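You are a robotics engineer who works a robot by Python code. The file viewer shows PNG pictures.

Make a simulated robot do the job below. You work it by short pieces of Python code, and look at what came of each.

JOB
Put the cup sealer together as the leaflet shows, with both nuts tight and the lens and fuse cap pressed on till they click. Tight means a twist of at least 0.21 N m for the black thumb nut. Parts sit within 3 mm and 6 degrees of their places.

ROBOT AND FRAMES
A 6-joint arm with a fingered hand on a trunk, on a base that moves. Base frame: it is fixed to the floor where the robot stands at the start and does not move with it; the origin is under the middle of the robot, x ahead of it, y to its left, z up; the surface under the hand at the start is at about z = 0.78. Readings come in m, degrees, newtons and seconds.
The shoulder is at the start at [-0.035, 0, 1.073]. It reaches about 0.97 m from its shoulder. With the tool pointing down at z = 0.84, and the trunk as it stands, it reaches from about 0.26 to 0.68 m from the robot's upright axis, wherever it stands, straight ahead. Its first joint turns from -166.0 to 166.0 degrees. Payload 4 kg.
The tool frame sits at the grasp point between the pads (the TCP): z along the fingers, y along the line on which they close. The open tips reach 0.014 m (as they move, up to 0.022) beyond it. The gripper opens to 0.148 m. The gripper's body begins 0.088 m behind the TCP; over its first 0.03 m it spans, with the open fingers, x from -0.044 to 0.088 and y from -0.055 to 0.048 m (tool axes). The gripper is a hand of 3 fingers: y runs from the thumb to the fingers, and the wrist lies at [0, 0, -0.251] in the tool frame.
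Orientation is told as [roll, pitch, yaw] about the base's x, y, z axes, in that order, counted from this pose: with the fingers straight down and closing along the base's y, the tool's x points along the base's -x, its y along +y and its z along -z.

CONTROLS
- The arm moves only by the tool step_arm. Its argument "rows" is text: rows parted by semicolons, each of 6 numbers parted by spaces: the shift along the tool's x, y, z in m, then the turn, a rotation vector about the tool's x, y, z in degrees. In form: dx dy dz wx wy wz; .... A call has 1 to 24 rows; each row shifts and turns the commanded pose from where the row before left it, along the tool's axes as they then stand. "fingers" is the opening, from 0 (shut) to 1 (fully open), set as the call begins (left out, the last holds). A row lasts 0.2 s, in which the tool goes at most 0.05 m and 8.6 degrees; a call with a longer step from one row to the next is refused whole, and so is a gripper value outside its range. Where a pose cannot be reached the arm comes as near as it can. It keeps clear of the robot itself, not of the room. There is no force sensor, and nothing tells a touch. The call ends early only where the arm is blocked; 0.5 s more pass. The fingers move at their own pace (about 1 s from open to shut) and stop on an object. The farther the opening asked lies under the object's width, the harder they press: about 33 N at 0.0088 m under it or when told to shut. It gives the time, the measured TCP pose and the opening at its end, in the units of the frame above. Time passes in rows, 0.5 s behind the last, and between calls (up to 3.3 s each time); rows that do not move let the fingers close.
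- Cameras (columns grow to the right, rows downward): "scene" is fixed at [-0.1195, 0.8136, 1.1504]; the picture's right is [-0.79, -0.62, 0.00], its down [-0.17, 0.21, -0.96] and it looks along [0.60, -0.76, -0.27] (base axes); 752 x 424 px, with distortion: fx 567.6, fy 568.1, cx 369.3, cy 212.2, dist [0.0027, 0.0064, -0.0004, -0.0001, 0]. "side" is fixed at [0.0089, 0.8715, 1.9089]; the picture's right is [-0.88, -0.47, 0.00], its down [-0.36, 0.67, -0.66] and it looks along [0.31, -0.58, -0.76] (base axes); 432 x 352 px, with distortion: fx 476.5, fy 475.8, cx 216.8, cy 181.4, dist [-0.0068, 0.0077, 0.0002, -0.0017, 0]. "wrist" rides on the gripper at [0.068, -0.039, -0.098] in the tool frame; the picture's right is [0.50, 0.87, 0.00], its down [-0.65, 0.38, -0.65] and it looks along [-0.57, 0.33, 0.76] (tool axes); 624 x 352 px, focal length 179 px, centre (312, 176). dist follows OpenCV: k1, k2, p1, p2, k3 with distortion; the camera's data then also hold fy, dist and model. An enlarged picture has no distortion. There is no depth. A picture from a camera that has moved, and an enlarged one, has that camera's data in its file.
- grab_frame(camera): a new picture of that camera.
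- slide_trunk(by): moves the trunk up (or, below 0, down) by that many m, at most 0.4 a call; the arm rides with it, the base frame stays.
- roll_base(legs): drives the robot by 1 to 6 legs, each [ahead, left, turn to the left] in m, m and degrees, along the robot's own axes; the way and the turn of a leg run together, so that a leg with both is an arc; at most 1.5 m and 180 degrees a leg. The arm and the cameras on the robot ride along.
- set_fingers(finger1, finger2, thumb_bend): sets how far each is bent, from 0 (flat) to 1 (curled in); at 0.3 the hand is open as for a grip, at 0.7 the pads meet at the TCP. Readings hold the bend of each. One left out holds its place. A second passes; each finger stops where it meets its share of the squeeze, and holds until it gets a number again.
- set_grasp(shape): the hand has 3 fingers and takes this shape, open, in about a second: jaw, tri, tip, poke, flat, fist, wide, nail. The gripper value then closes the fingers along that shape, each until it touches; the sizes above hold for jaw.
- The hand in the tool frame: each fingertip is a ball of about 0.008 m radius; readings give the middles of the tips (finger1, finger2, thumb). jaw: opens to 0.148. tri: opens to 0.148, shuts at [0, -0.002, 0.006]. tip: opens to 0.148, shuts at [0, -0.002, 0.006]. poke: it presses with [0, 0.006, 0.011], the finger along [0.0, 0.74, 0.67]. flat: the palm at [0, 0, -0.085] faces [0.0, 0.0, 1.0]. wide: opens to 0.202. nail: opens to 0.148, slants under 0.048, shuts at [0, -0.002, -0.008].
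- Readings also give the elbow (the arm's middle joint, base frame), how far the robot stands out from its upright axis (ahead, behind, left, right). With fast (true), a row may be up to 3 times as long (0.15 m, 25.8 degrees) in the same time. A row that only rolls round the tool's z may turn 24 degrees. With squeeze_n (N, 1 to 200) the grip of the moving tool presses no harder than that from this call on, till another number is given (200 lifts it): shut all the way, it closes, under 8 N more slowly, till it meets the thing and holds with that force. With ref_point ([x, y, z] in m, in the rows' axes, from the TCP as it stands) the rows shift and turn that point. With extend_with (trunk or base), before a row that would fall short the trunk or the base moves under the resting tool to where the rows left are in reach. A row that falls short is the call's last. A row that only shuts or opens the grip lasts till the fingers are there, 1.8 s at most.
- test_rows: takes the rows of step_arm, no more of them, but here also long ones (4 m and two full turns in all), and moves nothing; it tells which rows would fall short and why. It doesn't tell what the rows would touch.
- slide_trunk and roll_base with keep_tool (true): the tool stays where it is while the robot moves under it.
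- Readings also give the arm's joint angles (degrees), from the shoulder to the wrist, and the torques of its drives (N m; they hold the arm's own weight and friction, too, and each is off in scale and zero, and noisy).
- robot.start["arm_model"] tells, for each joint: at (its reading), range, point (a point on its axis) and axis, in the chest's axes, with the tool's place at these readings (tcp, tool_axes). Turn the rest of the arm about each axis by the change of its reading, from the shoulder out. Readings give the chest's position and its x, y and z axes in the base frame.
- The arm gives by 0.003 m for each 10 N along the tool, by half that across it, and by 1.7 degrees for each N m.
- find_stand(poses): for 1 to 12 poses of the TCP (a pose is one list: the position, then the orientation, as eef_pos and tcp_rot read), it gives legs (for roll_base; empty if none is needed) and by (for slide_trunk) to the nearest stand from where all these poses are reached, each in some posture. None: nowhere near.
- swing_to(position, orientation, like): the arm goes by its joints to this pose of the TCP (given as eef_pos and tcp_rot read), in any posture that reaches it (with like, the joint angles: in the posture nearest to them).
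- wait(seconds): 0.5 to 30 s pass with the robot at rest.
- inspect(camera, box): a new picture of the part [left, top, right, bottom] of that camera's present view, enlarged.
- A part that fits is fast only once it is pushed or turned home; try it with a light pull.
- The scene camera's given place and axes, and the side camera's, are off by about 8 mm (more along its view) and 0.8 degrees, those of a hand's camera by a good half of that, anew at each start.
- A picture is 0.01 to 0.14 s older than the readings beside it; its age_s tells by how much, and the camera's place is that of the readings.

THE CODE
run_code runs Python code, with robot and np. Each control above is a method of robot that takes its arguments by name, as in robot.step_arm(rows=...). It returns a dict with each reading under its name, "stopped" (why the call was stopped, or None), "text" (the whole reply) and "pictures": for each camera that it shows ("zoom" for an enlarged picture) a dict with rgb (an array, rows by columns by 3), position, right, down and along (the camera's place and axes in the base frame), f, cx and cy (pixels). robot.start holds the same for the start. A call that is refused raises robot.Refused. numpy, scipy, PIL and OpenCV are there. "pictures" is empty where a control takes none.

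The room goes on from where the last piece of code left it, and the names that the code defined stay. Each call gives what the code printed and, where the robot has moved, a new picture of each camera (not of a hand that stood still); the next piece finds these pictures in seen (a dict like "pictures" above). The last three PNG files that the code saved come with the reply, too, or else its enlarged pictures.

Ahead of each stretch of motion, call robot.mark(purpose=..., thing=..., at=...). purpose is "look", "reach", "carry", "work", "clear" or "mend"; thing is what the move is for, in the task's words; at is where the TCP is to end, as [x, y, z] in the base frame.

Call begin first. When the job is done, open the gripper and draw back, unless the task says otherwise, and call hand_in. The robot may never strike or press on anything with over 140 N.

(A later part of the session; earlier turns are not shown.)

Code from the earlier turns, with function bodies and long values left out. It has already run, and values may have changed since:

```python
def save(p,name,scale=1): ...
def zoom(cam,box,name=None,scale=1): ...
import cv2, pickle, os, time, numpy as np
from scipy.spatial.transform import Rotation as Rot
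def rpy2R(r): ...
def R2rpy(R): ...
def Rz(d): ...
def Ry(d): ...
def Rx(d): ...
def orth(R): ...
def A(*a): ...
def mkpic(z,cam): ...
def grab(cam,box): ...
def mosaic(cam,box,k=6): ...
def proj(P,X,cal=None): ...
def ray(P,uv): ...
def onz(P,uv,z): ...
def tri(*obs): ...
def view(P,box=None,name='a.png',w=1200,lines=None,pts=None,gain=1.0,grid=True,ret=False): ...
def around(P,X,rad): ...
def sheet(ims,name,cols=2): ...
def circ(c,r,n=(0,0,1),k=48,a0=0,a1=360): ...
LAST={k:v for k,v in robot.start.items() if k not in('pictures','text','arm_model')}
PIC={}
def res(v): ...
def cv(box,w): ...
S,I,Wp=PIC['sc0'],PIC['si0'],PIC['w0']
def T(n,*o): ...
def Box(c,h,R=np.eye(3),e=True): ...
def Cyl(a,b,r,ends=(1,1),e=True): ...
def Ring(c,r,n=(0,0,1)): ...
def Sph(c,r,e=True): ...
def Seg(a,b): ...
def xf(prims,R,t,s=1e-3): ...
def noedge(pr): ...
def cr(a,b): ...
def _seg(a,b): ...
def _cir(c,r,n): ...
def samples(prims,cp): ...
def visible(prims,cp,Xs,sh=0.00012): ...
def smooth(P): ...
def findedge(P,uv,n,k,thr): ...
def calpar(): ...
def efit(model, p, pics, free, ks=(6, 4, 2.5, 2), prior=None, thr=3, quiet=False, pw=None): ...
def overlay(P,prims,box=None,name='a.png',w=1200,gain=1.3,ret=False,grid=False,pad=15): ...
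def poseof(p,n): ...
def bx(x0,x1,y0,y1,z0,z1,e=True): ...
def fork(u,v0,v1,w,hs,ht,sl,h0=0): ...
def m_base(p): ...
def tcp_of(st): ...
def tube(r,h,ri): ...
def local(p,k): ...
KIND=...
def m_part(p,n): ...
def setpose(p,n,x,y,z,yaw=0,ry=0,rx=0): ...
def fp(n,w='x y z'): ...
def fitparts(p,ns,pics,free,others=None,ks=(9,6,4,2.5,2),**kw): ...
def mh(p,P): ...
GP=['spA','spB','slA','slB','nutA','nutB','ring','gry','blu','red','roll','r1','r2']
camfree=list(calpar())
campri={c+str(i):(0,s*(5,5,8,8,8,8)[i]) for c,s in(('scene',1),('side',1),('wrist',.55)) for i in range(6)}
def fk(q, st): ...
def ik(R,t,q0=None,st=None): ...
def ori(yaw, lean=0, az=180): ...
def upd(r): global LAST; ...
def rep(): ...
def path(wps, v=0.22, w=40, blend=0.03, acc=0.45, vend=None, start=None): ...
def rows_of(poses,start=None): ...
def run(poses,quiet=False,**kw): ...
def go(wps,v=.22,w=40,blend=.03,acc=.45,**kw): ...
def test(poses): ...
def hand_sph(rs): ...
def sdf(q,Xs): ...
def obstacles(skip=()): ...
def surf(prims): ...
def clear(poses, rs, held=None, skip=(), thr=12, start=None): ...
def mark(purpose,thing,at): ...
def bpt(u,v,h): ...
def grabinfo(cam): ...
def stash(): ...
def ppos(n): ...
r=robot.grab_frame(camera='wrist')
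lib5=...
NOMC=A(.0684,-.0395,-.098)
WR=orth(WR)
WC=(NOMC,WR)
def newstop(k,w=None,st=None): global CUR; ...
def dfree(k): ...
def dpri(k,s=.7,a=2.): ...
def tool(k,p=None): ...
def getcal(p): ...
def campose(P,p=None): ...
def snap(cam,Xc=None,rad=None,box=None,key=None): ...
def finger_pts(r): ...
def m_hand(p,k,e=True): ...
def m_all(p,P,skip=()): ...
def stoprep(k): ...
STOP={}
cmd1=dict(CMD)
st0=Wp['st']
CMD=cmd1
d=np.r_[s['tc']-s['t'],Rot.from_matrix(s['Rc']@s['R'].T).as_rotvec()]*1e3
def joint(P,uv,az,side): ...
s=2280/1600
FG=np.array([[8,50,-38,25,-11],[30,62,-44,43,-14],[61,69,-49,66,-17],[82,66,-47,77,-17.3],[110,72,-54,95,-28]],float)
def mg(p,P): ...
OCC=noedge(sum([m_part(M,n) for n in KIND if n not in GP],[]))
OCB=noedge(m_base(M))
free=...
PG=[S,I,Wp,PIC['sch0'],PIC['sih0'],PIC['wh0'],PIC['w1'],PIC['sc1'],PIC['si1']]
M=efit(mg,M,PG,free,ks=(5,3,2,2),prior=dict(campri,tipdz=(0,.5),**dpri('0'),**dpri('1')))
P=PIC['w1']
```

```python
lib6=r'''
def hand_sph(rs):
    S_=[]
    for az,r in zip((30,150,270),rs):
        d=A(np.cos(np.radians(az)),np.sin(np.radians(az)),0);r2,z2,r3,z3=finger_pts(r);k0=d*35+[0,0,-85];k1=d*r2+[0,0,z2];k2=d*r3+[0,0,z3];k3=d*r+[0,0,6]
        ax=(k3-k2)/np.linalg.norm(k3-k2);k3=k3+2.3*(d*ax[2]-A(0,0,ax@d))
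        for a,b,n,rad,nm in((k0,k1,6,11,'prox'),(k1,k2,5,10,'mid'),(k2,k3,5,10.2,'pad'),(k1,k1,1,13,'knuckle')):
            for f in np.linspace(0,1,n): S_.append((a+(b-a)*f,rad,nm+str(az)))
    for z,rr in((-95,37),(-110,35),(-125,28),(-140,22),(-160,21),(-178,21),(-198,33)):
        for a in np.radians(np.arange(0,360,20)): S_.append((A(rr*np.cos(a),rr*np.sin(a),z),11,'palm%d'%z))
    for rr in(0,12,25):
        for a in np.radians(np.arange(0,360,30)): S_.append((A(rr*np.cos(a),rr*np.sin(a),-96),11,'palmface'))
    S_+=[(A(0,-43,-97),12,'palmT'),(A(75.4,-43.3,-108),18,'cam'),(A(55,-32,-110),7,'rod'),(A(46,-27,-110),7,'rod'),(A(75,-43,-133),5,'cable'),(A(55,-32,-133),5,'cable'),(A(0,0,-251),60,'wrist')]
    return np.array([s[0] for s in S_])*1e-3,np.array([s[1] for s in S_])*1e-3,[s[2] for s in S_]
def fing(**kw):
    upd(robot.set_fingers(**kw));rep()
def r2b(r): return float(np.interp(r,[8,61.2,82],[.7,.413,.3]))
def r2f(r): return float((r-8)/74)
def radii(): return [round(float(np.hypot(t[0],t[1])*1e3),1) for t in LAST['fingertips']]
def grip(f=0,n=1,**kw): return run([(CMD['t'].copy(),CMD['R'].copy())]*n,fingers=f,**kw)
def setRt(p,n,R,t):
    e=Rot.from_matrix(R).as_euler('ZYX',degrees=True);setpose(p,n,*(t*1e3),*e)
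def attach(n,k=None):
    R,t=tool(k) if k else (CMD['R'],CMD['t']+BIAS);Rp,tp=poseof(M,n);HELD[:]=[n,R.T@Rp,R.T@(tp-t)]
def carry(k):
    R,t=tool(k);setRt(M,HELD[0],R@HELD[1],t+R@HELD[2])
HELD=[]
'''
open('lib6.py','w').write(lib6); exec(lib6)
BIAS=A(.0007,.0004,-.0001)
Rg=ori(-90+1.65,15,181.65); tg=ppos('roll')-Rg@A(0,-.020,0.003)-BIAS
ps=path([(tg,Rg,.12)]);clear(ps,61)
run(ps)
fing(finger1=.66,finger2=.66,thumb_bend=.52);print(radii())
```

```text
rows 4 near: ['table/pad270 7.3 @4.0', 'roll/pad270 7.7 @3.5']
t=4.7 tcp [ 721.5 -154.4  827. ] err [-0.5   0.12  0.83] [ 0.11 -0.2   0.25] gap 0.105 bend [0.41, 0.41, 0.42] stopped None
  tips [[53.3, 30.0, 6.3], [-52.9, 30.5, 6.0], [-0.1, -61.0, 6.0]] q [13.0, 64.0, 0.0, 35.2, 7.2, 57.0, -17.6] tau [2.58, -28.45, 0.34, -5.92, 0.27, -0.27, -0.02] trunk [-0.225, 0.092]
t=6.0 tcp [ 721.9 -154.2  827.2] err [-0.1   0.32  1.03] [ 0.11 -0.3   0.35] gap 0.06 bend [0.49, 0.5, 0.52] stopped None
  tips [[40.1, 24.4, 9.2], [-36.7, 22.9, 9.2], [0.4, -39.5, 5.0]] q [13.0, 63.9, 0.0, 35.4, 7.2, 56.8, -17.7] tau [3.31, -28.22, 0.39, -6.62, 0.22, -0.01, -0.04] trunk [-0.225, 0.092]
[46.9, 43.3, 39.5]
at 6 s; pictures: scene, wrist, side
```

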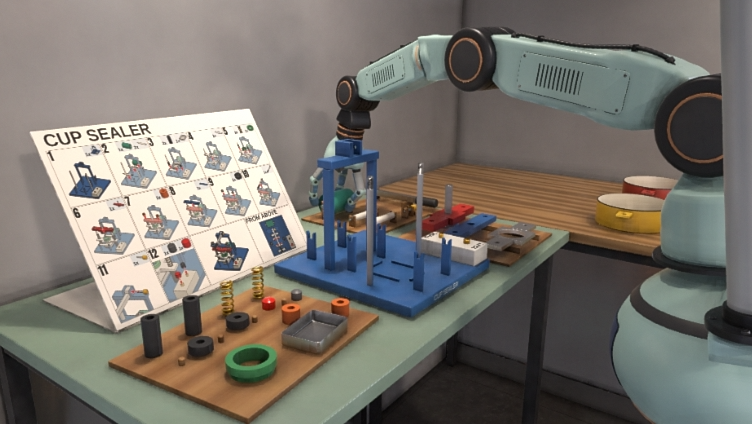

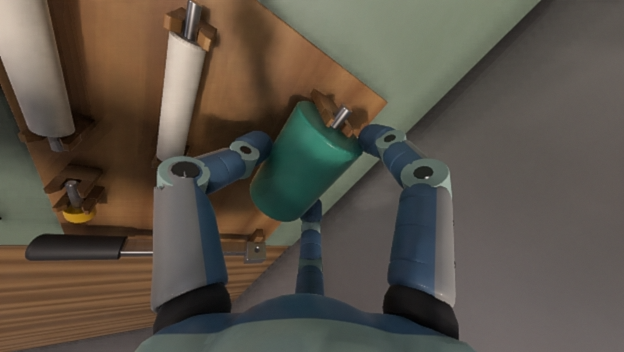

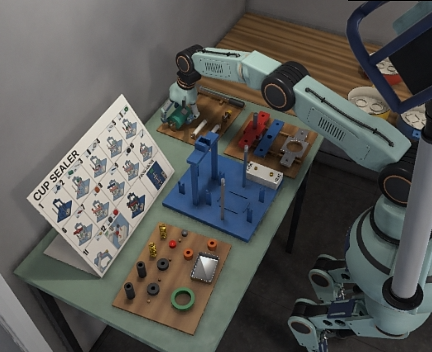

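```python
newstop('2')
P=snap('wrist',box=[60,0,440,265]);overlay(P,m_all(M,P),[0,0,2280,1590],'a.png',1600)
P=snap('scene',ppos('roll')+A(-.02,0,.02),.09);a=overlay(P,m_all(M,P),None,w=900,ret=True);P=snap('side',ppos('roll')+A(-.02,0,.02),.11);b=overlay(P,m_all(M,P),None,w=900,ret=True);sheet([a,b],'b.png')
```

```text
at 6 s; pictures: a.png, b.png
```

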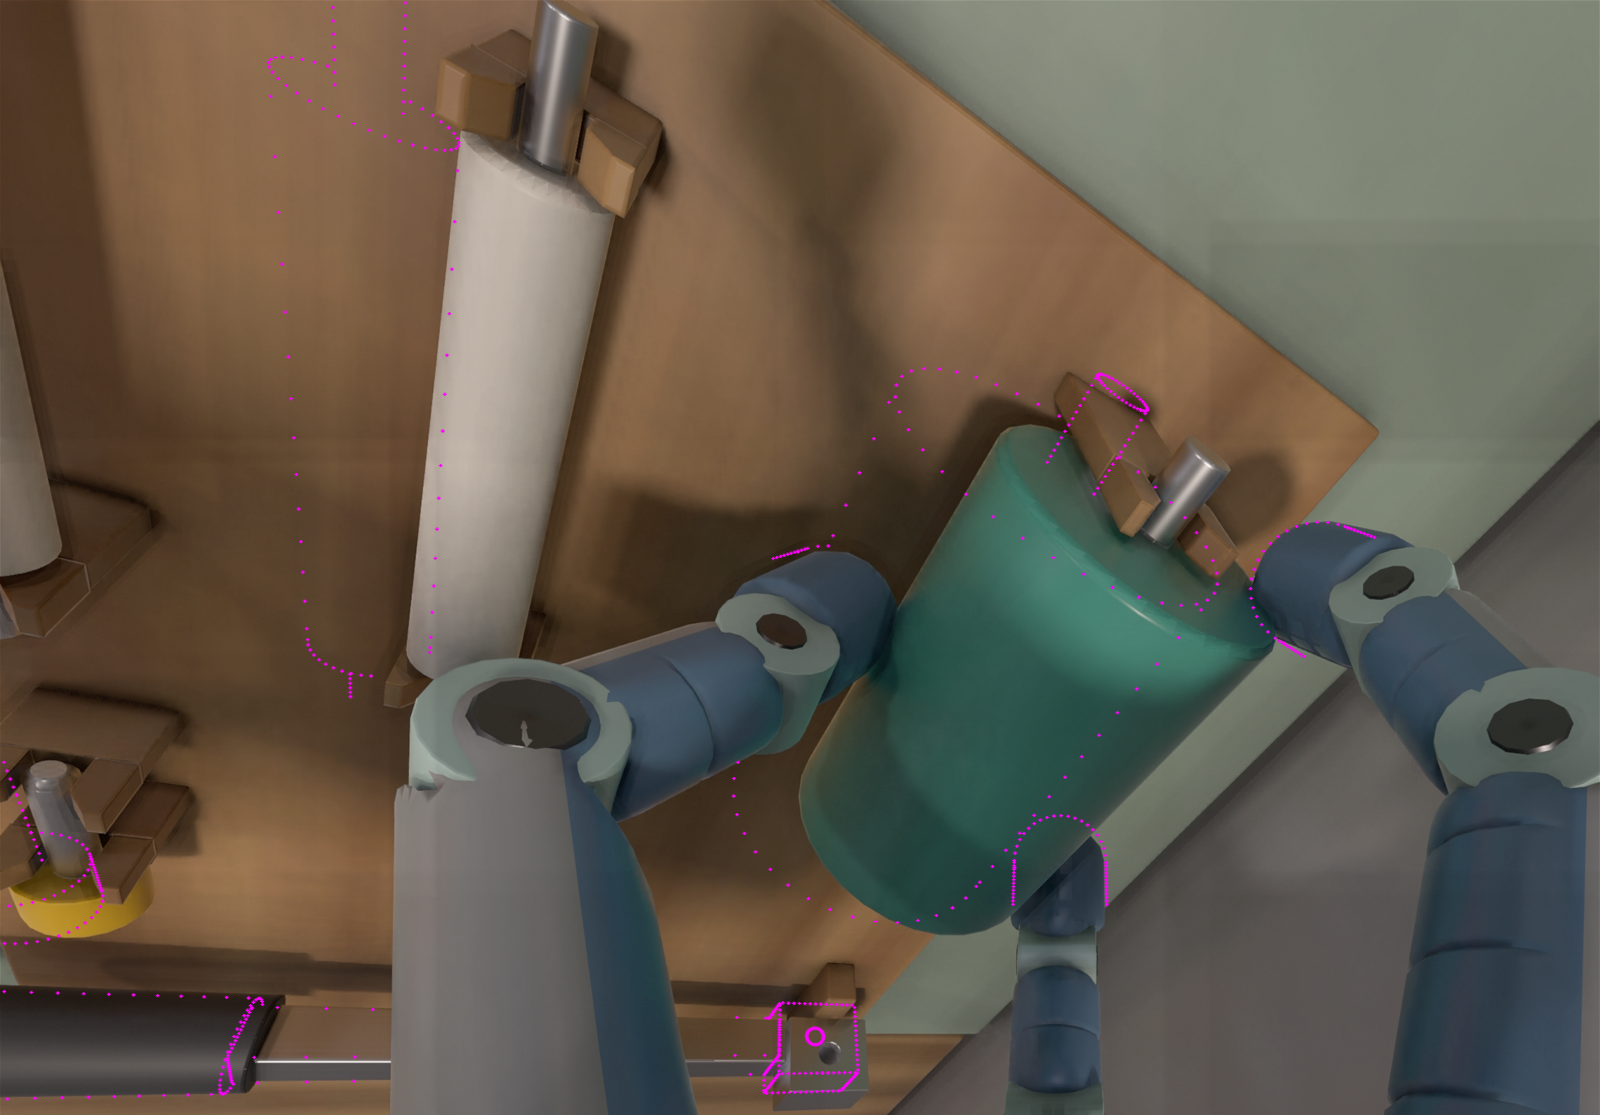

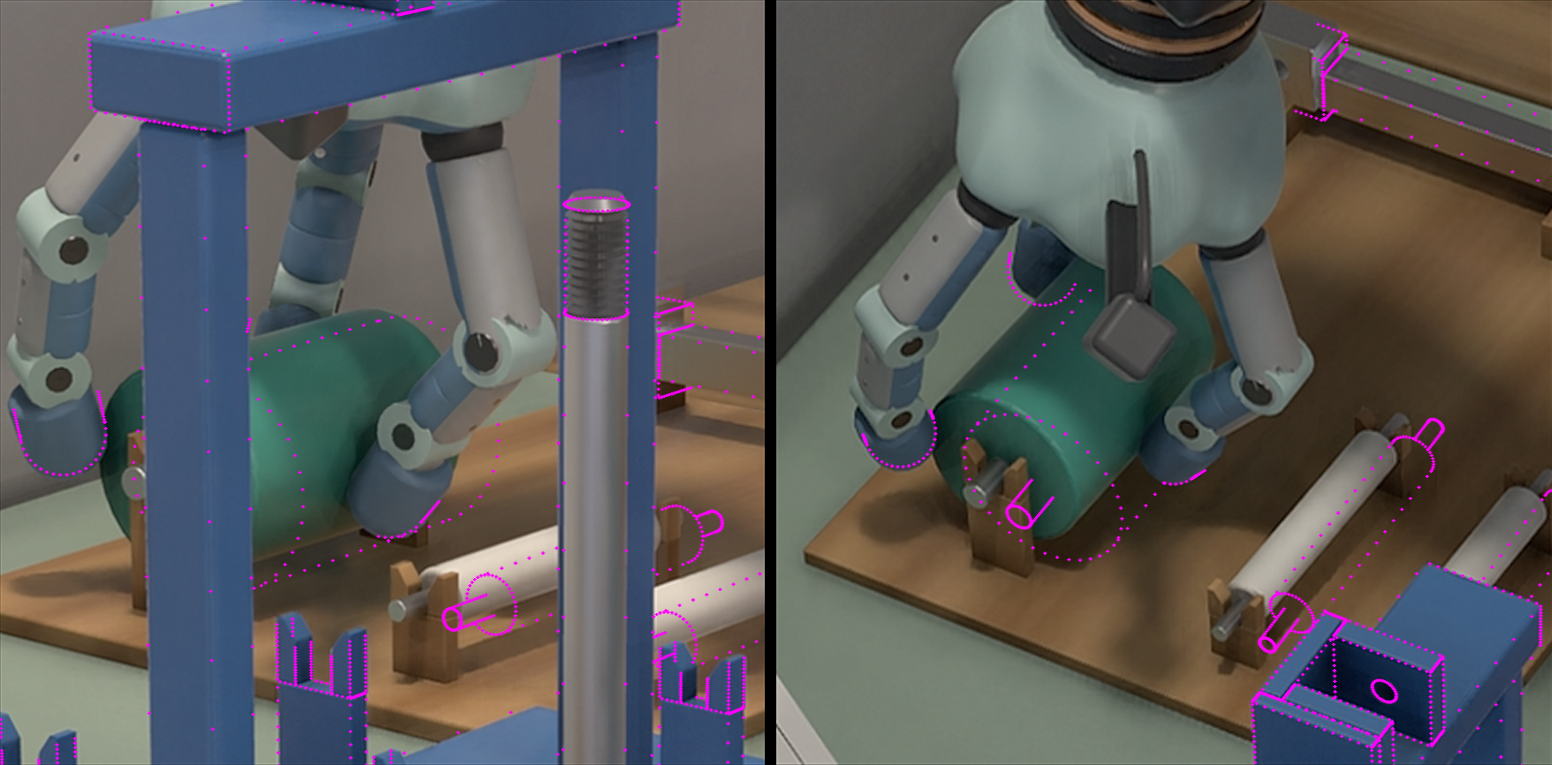

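```python
TP=['roll','r1','r2','pin','lev'];M0=dict(M)
def traymove(p):
    q=dict(p);R=Rz(p['ta']);c=A(704,-154,0)
    for n in TP:
        x=R@(A(M0[n+'_x'],M0[n+'_y'],M0[n+'_z'])-c)+c+A(p['tx'],p['ty'],0);setpose(q,n,*x,M0[n+'_yaw']+p['ta'])
    return q
M.update(tx=14.5,ty=0,ta=-3)
def mt(p,P): q=traymove(p);return sum([m_part(q,n) for n in TP[:3]],[])+m_hand(p,'2')+OCB
P2=[PIC['sc2'],PIC['si2'],PIC['wr2']]
M=efit(mt,M,P2[:2],['tx','ty','ta'],ks=(14,9,5,3))
M=efit(mt,M,P2,['tx','ty','ta']+dfree('2'),ks=(12,8,5,3,2),prior=dpri('2'));M=traymove(M);stoprep('2')
R,t=tool('2');print('roll in tool',R.T@(ppos('roll')-t)*1e3,R.T@poseof(M,'roll')[0][:,1])
P=PIC['wr2'];overlay(P,m_all(M,P),[0,0,2280,1590],'a.png',1400)
def joints(k,f1=None,th=None,s=1):
    P=PIC['wr'+k]
    if f1: print('f1',[tuple(map(float,joint(P,A(*q)*s,30,-1))) for q in f1])
    if th: print('th',[tuple(map(float,joint(P,A(*q)*s,270,1))) for q in th])
joints('2',((1530,725),(1388,582)),((528,713),(781,631)),2280/1600)
```

```text
tx=12.35(0.11) ty=-0.89(0.22) ta=-2.31(0.12) [(313, 0.85), (432, 0.7)]
tx=12.36(0.11) ty=-0.77(0.18) ta=-2.28(0.08) d0@2=-0.63(0.12) d1@2=0.08(0.19) d2@2=-0.38(0.17) d3@2=-0.31(1.74) d4@2=0.50(1.40) d5@2=0.31(1.42) [(288, 0.68), (413, 0.59), (228, 0.66)]
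2 true-cmd [-0.43 -0.58  0.56] [ 0.09 -0.2   0.38] | -eef [-0.33 -0.9  -0.47] [-0.02  0.1   0.03] | -cam [-0.94  1.06 -0.28] [-0.02 -0.04  0.01]
roll in tool [-0.1634 -7.1994  7.0981] [0.9989 0.0444 0.0136]
f1 [(60.0, -44.0), (56.6, -12.6)]
th [(62.8, -44.4), (46.3, -16.8)]
at 6 s; pictures: a.png
```

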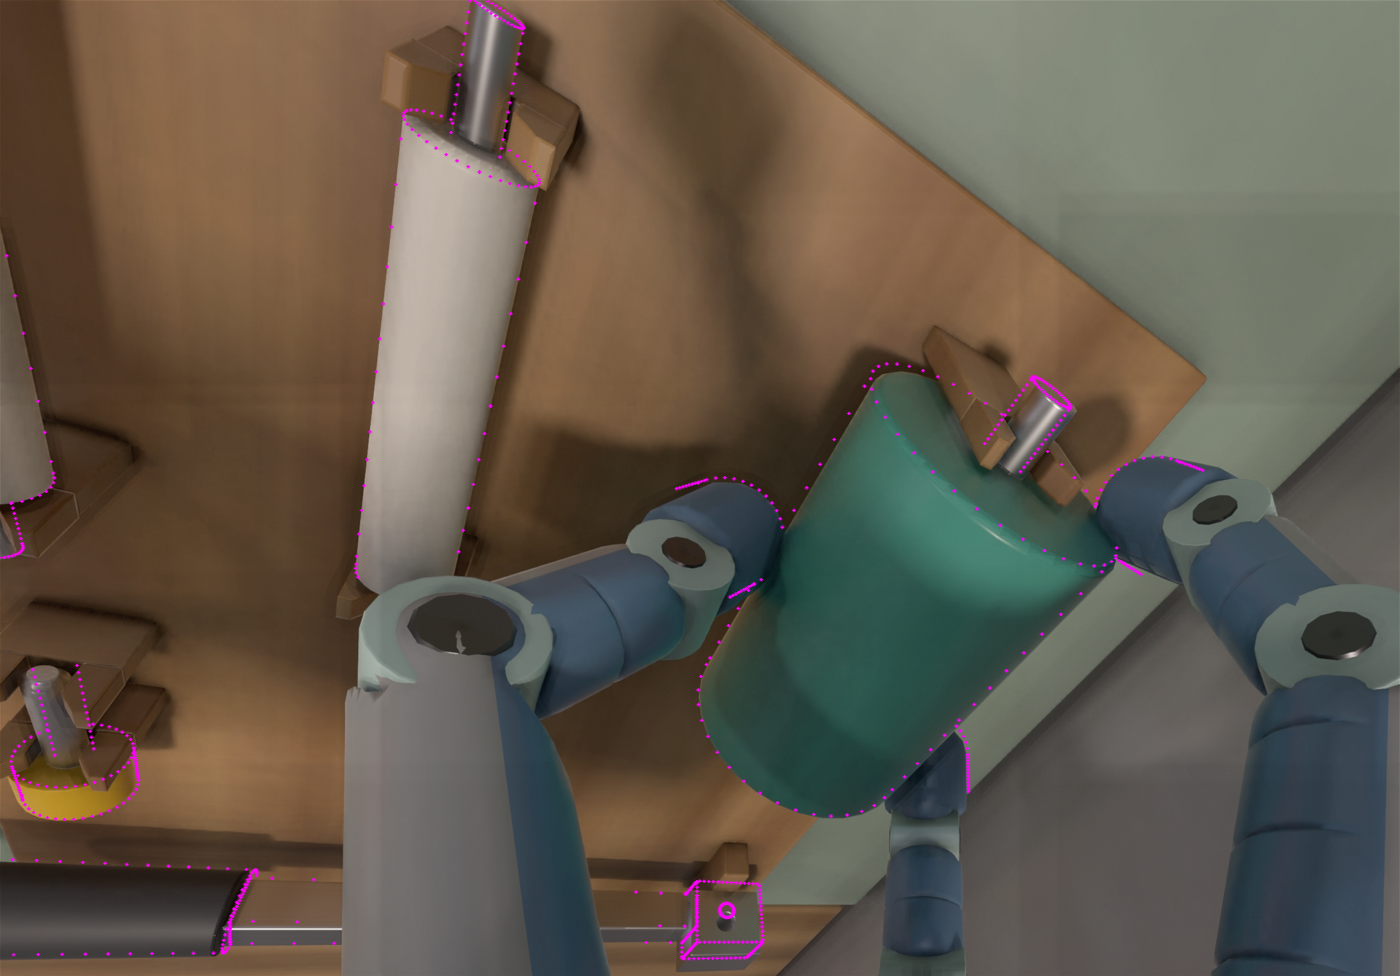

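```python
FG=np.array([[8,50,-38,25,-11],[30,59,-43,41,-14],[40,62,-44.4,48,-15],[61,66,-47,64,-17],[82,66,-47,77,-17.3],[110,72,-54,95,-28]],float)
def fitp(ns,pics,free,ks=(8,5,3,2),hand=True,**kw):
    global M
    occ={id(P):noedge(m_base(M)+sum([m_part(M,n) for n in KIND if n not in ns],[])+m_hand(M,P['stop'])) for P in pics}
    M=efit(lambda q,P:sum([m_part(q,n) for n in ns],[])+occ[id(P)],M,pics,free,ks=ks,**kw)
fitp(['roll'],P2,fp('roll','x y z yaw rx'))
R,t=tool('2');print('roll in tool',R.T@(ppos('roll')-t)*1e3,R.T@poseof(M,'roll')[0][:,1])
print(sdf(m_part(M,'roll')[0],t+np.array(LAST['fingertips'])@R.T)*1e3)
P=PIC['wr2'];overlay(P,m_all(M,P),[1000,500,2100,1400],'a.png',1400)
```

```text
roll_x=717.19(0.13) roll_y=-155.92(0.13) roll_z=818.08(0.16) roll_yaw=-1.35(0.17) roll_rx=0.05(0.20) [(73, 0.5), (105, 0.59), (110, 1.0)]
roll in tool [-0.6789 -6.5211  7.1921] [0.9983 0.0567 0.0159]
[5.3568 5.5768 7.117 ]
at 6 s; pictures: a.png
```

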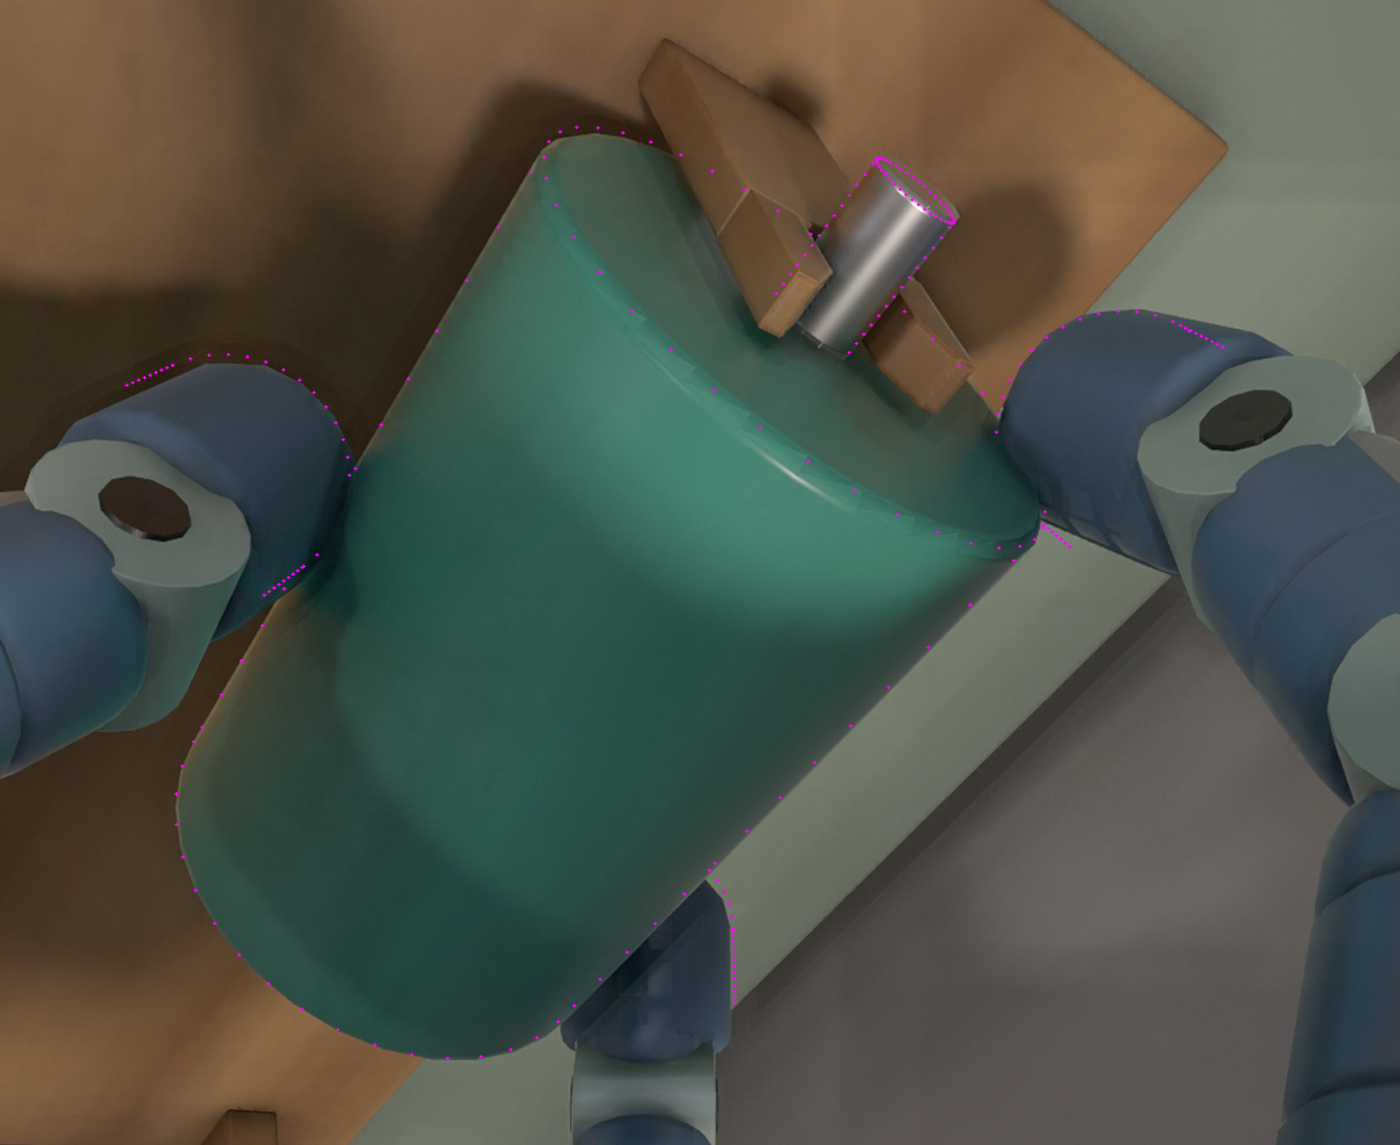

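```python
def r2b(r): return float(.3+(82-r)/185)
Rg=ori(-90-1.0,17,179); tg=ppos('roll')-Rg@A(0,-.019,0.004)-A(-.0002,-.0003,.0004)
print(ik(Rg,tg))
ps=[(CMD['t'].copy(),CMD['R'].copy())]+path([(tg,Rg,.06)]);clear(ps[-1:],58,start=ps[-1])
mark('mend','film roll',tg)
run(ps,fingers=r2f(58))
fing(finger1=r2b(23),finger2=r2b(23),thumb_bend=r2b(52.5));print(radii())
```

```text
(array([ 12.6113,  65.462 ,   0.    ,  32.4609,   6.4547,  56.0312, -13.9487]), np.float64(3.835781405412934e-06))
rows 1 near: ['roll/pad270 5.2 @1.0', 'table/pad270 7.1 @0.5']
t=7.5 tcp [ 733.8 -156.9  826.3] err [-0.59 -0.98 -0.76] [0.3 0.2 0.2] gap 0.1002 bend [0.43, 0.43, 0.43] stopped None
  tips [[51.3, 29.4, 5.2], [-49.8, 29.4, 6.6], [0.9, -58.1, 5.9]] q [12.8, 65.7, 0.0, 31.9, 6.8, 56.6, -14.3] tau [3.41, -28.82, 0.49, -5.96, 0.28, -0.29, -0.04] trunk [-0.225, 0.092]
t=8.8 tcp [ 733.8 -157.   826.5] err [-0.59 -1.08 -0.56] [0.1 0.1 0.2] gap 0.0602 bend [0.57, 0.58, 0.45] stopped None
  tips [[26.8, 15.7, 6.3], [-25.2, 15.9, 7.0], [-0.8, -55.3, 5.4]] q [12.8, 65.6, 0.0, 32.1, 6.8, 56.4, -14.4] tau [2.6, -28.32, 0.21, -6.34, 0.23, -0.25, -0.01] trunk [-0.225, 0.092]
[31.1, 29.8, 55.3]
at 9 s; pictures: scene, wrist, side
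```

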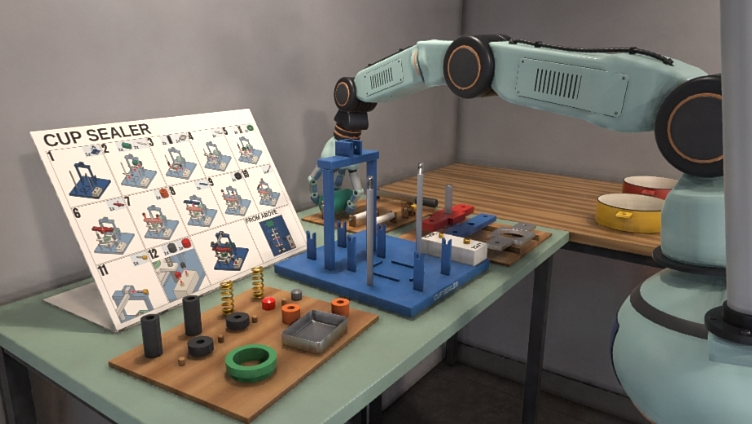

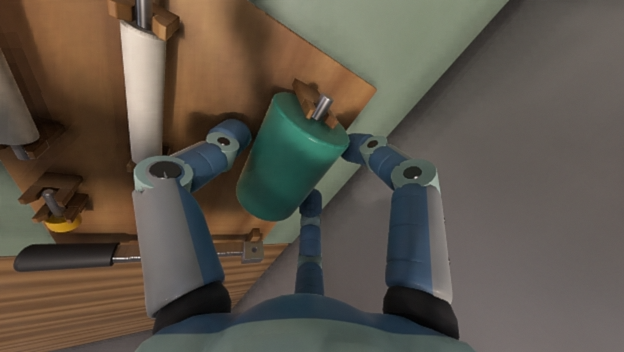

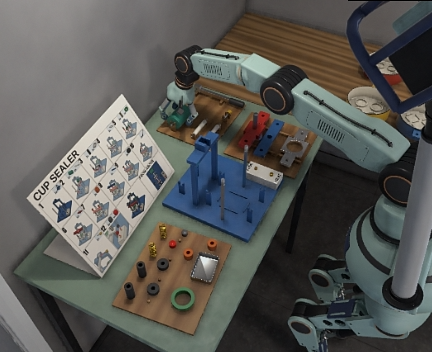

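```python
newstop('3')
P3_=[snap('wrist',box=[190,65,400,240]),snap('scene',ppos('roll'),.06),snap('side',ppos('roll'),.06)]
def fitstop(k,pics,ns=(),free=(),ks=(8,5,3,2),fixed=(),base=True,hand=True,prior={},**kw):
    # fits the hand pose of stop k (fingers + fixed things) together with the parts ns
    global M
    st=noedge(sum([m_part(M,n) for n in KIND if n not in ns and n not in fixed],[]))+(m_base(M) if base else noedge(m_base(M)))+sum([m_part(M,n) for n in fixed],[]);st0=noedge(st)
    M=efit(lambda q,P:sum([m_part(q,n) for n in ns],[])+m_hand(q,k,hand)+(st if P['cam']=='wrist' else st0),M,pics,dfree(k)+list(free),ks=ks,prior=dict(dpri(k),**prior),**kw);stoprep(k)
fitstop('3',P3_,['roll'],fp('roll','x y z yaw rx'))
R,t=tool('3');print('roll in tool',R.T@(ppos('roll')-t)*1e3,R.T@poseof(M,'roll')[0][:,1])
print(sdf(m_part(M,'roll')[0],t+np.array(LAST['fingertips'])@R.T)*1e3)
P=P3_[0];overlay(P,m_all(M,P),None,'a.png',1300)
```

```text
d0@3=0.35(0.27) d1@3=1.03(0.32) d2@3=-0.12(0.26) d3@3=-0.22(1.91) d4@3=0.10(1.96) d5@3=-0.22(1.90) roll_x=717.16(0.27) roll_y=-155.87(0.33) roll_z=818.04(0.22) roll_yaw=-0.58(0.20) roll_rx=0.35(0.22) [(140, 0.83), (116, 0.58), (173, 0.75)]
3 true-cmd [-0.68 -0.35 -1.1 ] [0.15 0.1  0.22] | -eef [-0.09  0.73 -0.54] [0.05 0.   0.02] | -cam [0.79 1.33 0.31] [-0.08  0.01 -0.05]
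roll in tool [  0.1586 -18.1428   2.7677] [ 1.     -0.0023 -0.0043]
[ 8.1578  8.2914 11.3103]
at 9 s; pictures: a.png
```

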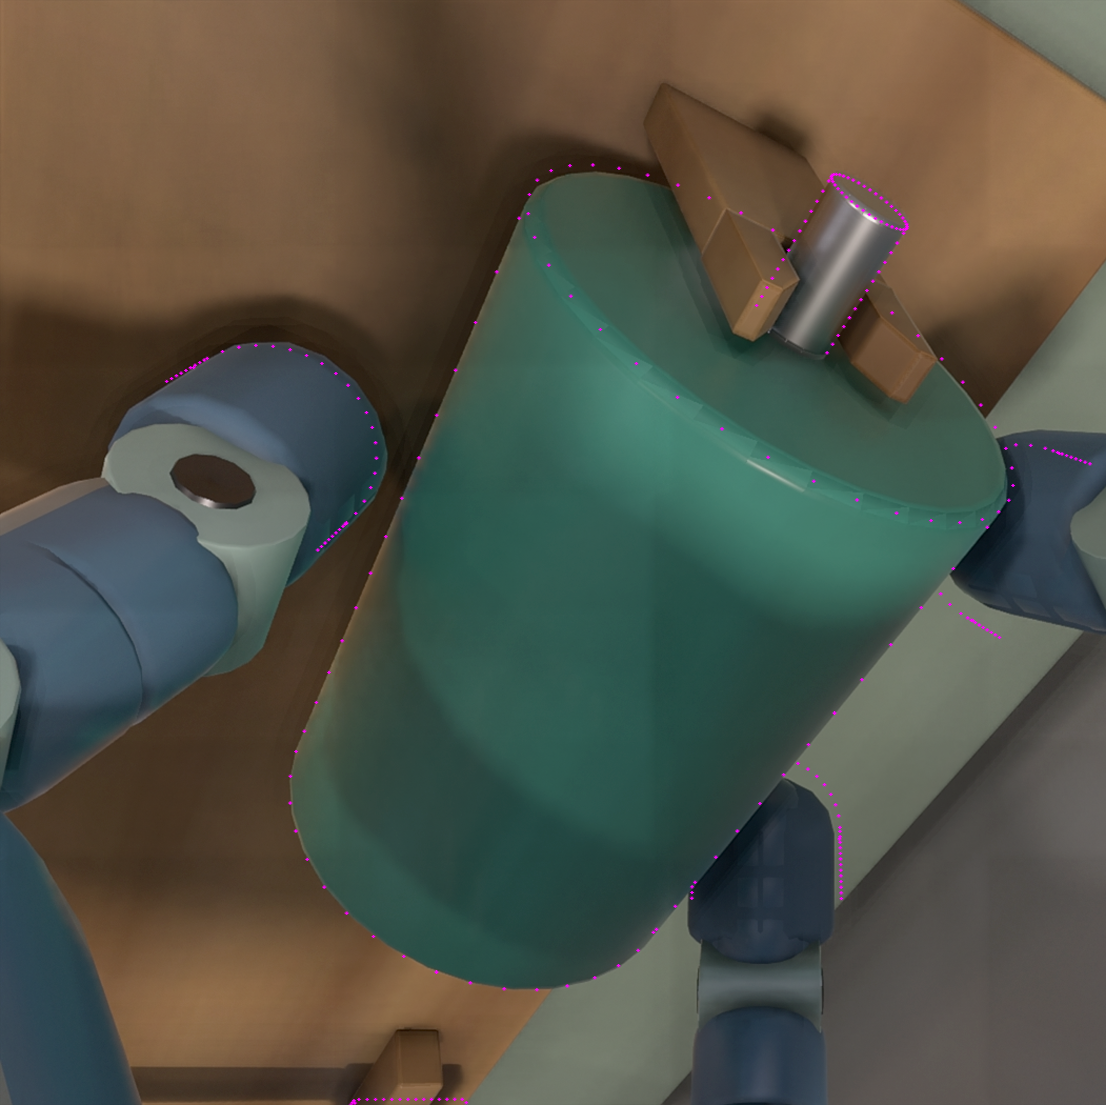

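```python
fing(finger1=r2b(22),finger2=r2b(22),thumb_bend=r2b(46));print(radii())
```

```text
t=9.7 tcp [ 734.  -157.   826.4] err [-0.39 -1.08 -0.66] [0.1 0.1 0.2] gap 0.0492 bend [0.62, 0.62, 0.49] stopped None
  tips [[19.6, 13.2, 7.2], [-19.0, 14.0, 7.5], [0.3, -48.9, 6.7]] q [12.8, 65.7, 0.0, 31.9, 6.8, 56.5, -14.4] tau [2.57, -28.64, 0.25, -6.69, 0.17, -0.44, 0.0] trunk [-0.225, 0.092]
[23.6, 23.6, 48.9]
at 10 s; pictures: scene, wrist, side
```

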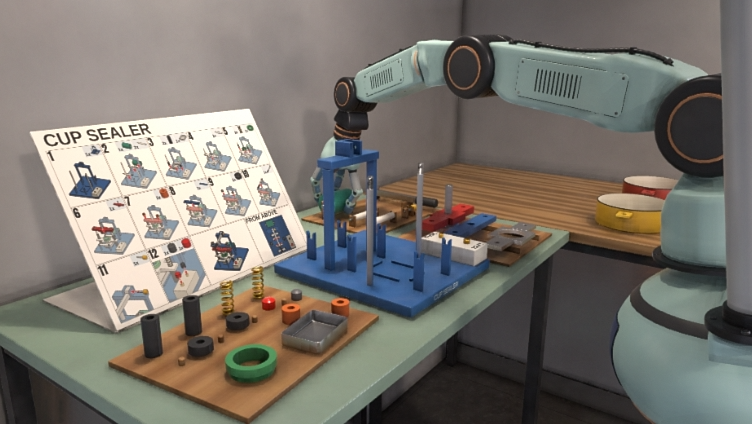

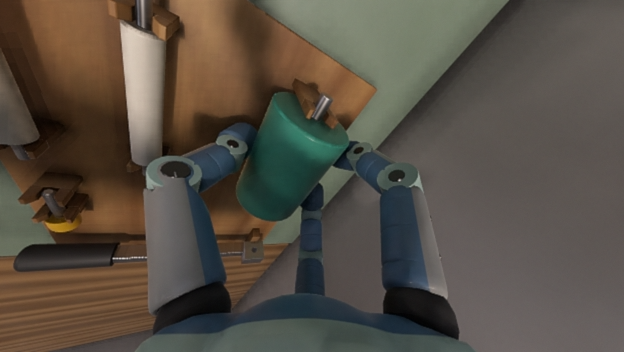

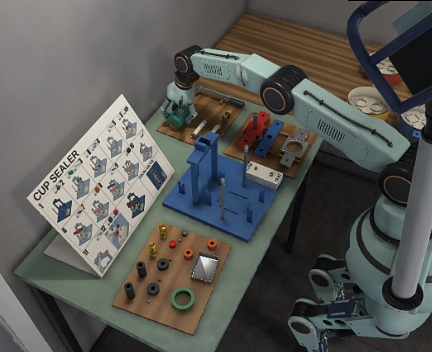

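```python
attach('roll','3');print(HELD)
def place_pose(Rtool,target):
    return target-Rtool@HELD[2]-BIAS
BIAS=A(0,0,0)
Rp=ori(-90+M['base_yaw'],10,0)
tpre=place_pose(Rp,bpt(152.1,0,82))
t0=CMD['t'].copy()
ps=path([(t0+A(0,0,.045),None,.1),(t0+A(-.02,0,.075),None),(tpre+A(.03,-.12,.02),Rp),(tpre+A(.025,-.02,.012),Rp,.15),(tpre,Rp,.1)],blend=.03)
clear(ps,(24,24,49),HELD,thr=20)
print(ik(Rp,tpre))
```

```text
['roll', array([[ 0.0035,  1.    , -0.0034],
       [ 0.9568, -0.0023,  0.2907],
       [ 0.2907, -0.0043, -0.9568]]), array([ 0.0002, -0.0181,  0.0028])]
rows 14 near: ['base44/HELD 10.7 @14.0', 'base45/HELD 10.9 @14.0', 'base4/HELD 11.0 @14.0', 'base5/HELD 11.3 @14.0', 'table/HELD 13.0 @0.5', 'table/pad270 15.5 @0.5', 'base80/prox270 16.3 @14.0', 'base43/HELD 18.4 @14.0', 'base3/HELD 18.8 @14.0', 'base81/palmT 19.5 @14.0']
(array([-7.1783, 43.8629, -0.    , 66.2338,  0.0456, 70.1951,  6.9594]), np.float64(1.3949286401818697e-05))
at 10 s; pictures: none, as the robot has not moved
```

```python
mark('carry','film roll',place_pose(Rp,bpt(152.1,0,41.7)))
run(ps)
newstop('4');carry('4')
P4=[snap('wrist',box=[150,20,440,260]),snap('scene',bpt(152,0,70),.075),snap('side',bpt(152,0,70),.075)]
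fitstop('4',P4,['roll'],fp('roll','x y z yaw rx'),ks=(12,8,5,3,2))
def inbase(n):
    Rb,tb=poseof(M,'base');R,t=poseof(M,n);e=Rot.from_matrix(Rb.T@R).as_euler('ZYX',degrees=True);print(n,'in base',(Rb.T@(t-tb)*1e3).round(2),'yaw,ry,rx',e.round(2));return Rb.T@(t-tb)*1e3
inbase('roll')
def show(pics,w=800,skip=()):
    overlay(pics[0],m_all(M,pics[0],skip),[0,0,pics[0]['rgb'].shape[1],pics[0]['rgb'].shape[0]],'a.png',1300)
    if len(pics)>1: sheet([overlay(P,m_all(M,P,skip),[0,0,P['rgb'].shape[1],P['rgb'].shape[0]],w=w,ret=True) for P in pics[1:]],'b.png')
show(P4)
```

```text
t=12.9 tcp [560.2  78.6 881.6] err [0.86 1.58 1.29] [ 0.17 -0.2   0.1 ] gap 0.0493 bend [0.62, 0.62, 0.5] stopped None
  tips [[17.7, 13.2, 6.6], [-19.6, 12.9, 6.1], [0.1, -47.9, 7.2]] q [-7.2, 43.6, 0.0, 66.4, 0.1, 70.1, 6.8] tau [1.76, -25.59, 0.41, -5.77, 0.27, 0.38, -0.11] trunk [-0.225, 0.092]
d0@4=-0.50(0.07) d1@4=-0.55(0.11) d2@4=0.27(0.18) d3@4=0.70(1.09) d4@4=-0.04(1.06) d5@4=-0.31(0.75) roll_x=541.03(0.11) roll_y=77.57(0.12) roll_z=881.85(0.15) roll_yaw=-0.11(0.17) roll_rx=-0.00(0.20) [(685, 0.67), (179, 0.72), (160, 0.47)]
4 true-cmd [-0.56  0.37  1.05] [ 0.2  -0.09  0.1 ] | -eef [-1.42 -1.21 -0.23] [0.03 0.1  0.01] | -cam [0.41 0.11 0.77] [ 0.05 -0.11 -0.04]
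roll in base [152.14   0.45  83.11] yaw,ry,rx [-0.31 26.8  -0.  ]
at 13 s; pictures: scene, wrist, side, a.png, b.png
```

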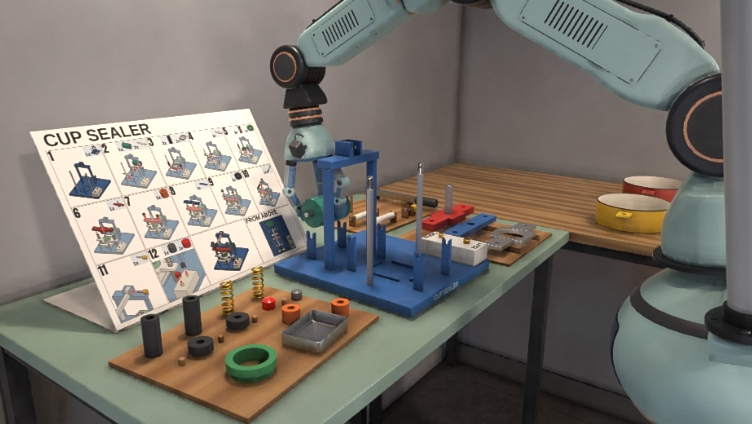

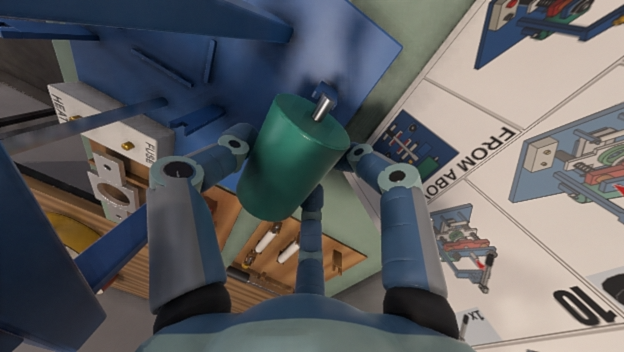

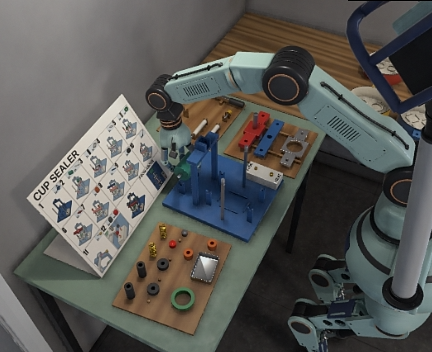

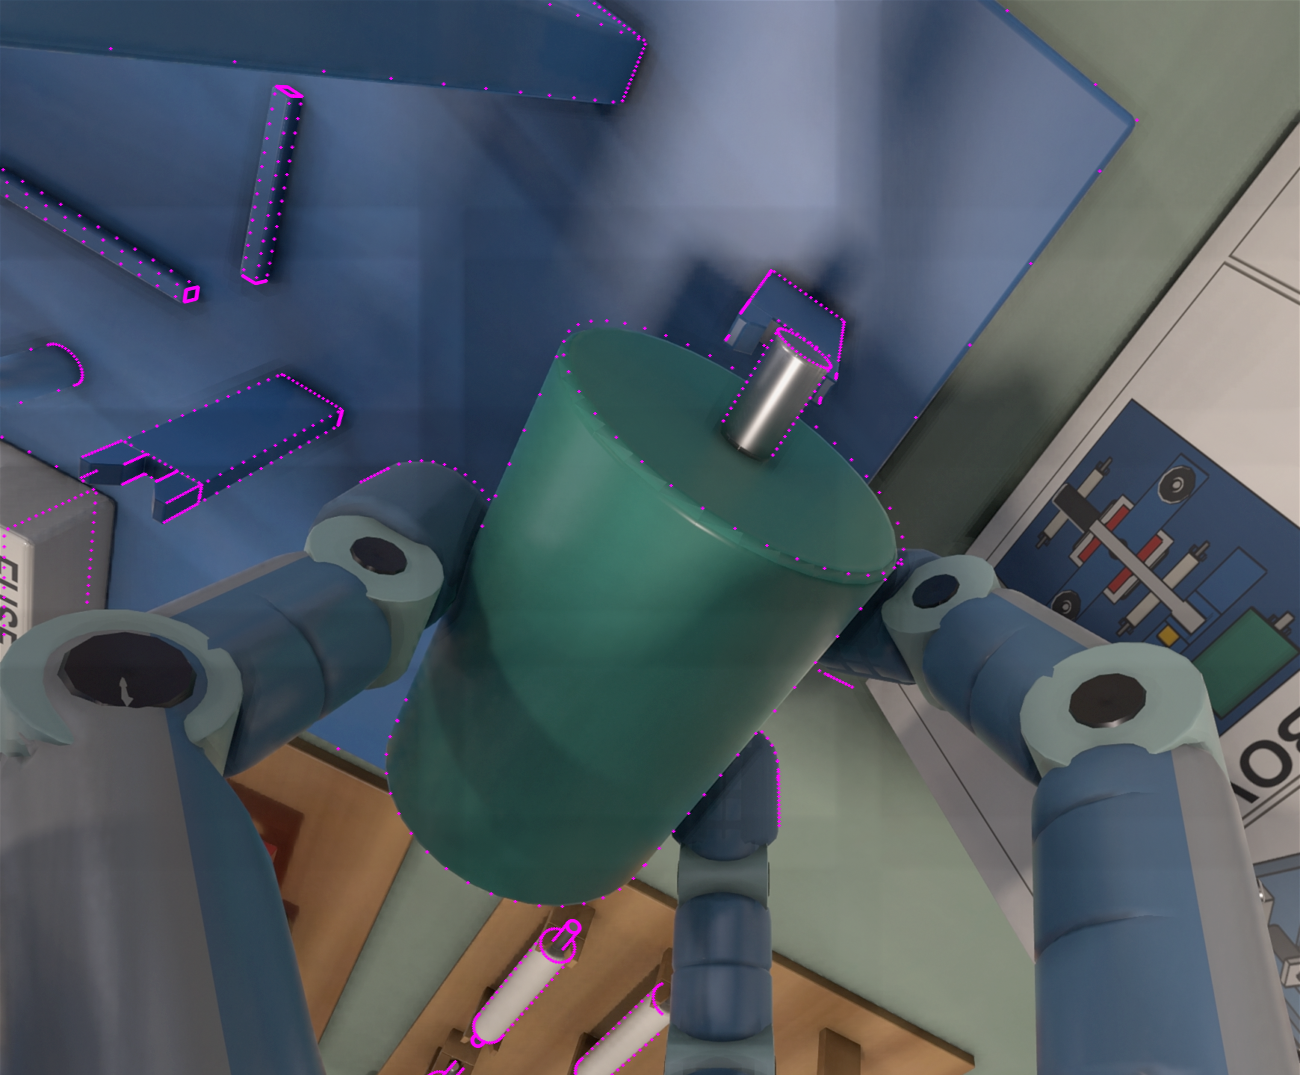

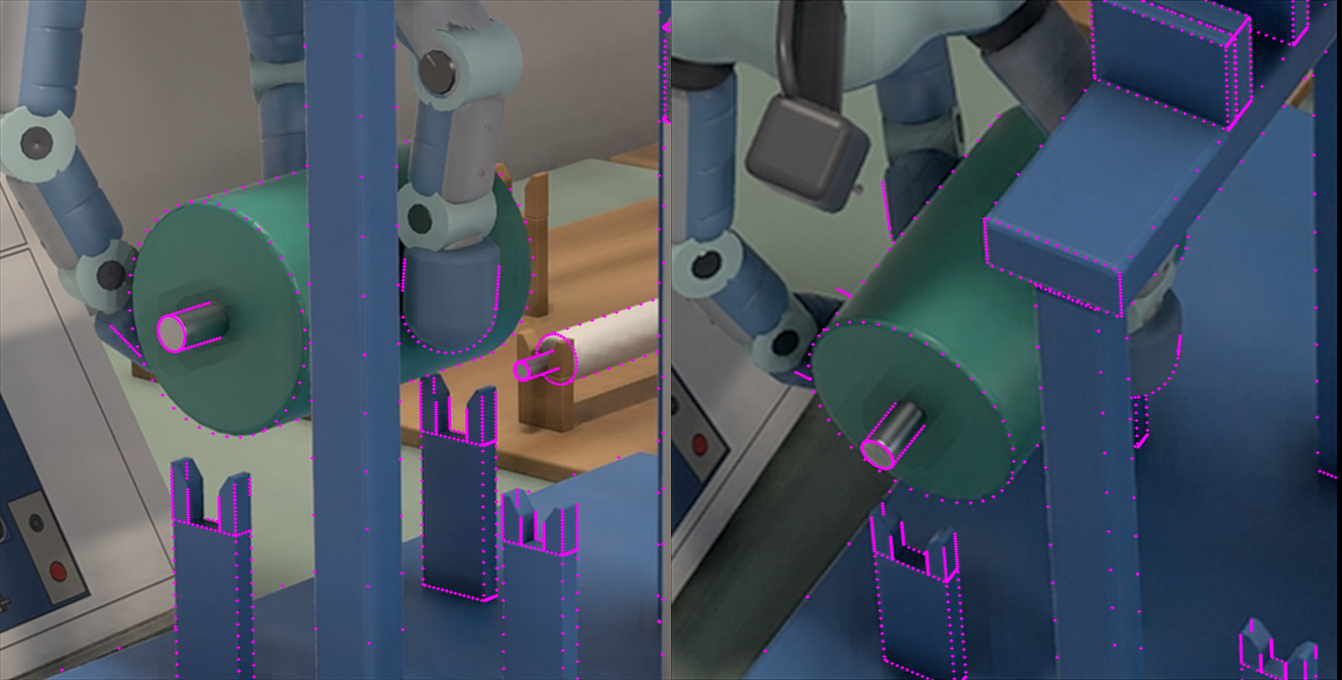

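```python
def dmove(n,target): # world shift that brings part n to base-local target (mm)
    return bpt(*target)-ppos(n)
d=dmove('roll',(152.1,0,42.0));print(d*1e3)
t0=CMD['t'].copy()
go([(t0+d*A(1,1,.15),None,.08),(t0+d*A(1,1,.7),None,.08),(t0+d,None,.035)],blend=.005)
newstop('5');attach('roll','4');carry('5')
P5=[snap('scene',bpt(152,0,45),.05),snap('side',bpt(152,20,45),.04)]
fitstop('5',P5,['roll'],fp('roll','x y z yaw rx'),ks=(8,5,3,2));inbase('roll')
sheet([overlay(P,m_all(M,P),[0,0,P['rgb'].shape[1],P['rgb'].shape[0]],w=800,ret=True) for P in P5],'b.png')
```

```text
[ -0.0431  -0.4536 -41.1124]
t=14.0 tcp [558.7  77.8 838.8] err [-0.6   1.23 -0.4 ] [ 0.16 -0.1   0.1 ] gap 0.0492 bend [0.62, 0.62, 0.5] stopped None
  tips [[17.7, 13.2, 6.6], [-19.0, 12.9, 6.2], [0.1, -47.9, 7.2]] q [-7.0, 46.9, 0.0, 67.2, 0.2, 66.1, 6.6] tau [0.66, -25.87, 0.36, -4.93, 0.23, 0.08, -0.02] trunk [-0.225, 0.092]
d0@5=-0.23(0.44) d1@5=-0.00(0.51) d2@5=-0.07(0.41) d3@5=-0.06(2.00) d4@5=0.11(1.98) d5@5=-0.25(1.94) roll_x=540.94(0.30) roll_y=77.54(0.29) roll_z=840.72(0.24) roll_yaw=0.26(0.37) roll_rx=0.14(0.30) [(164, 0.41), (133, 0.56)]
5 true-cmd [-1.02  0.58 -0.45] [ 0.17 -0.    0.06] | -eef [-0.42 -0.65 -0.05] [ 0.01  0.1  -0.04] | -cam [-0.04  0.65 -0.08] [-0.01 -0.09  0.01]
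roll in base [152.05   0.43  41.99] yaw,ry,rx [ 0.05 26.89  0.14]
at 14 s; pictures: scene, wrist, side, b.png
```

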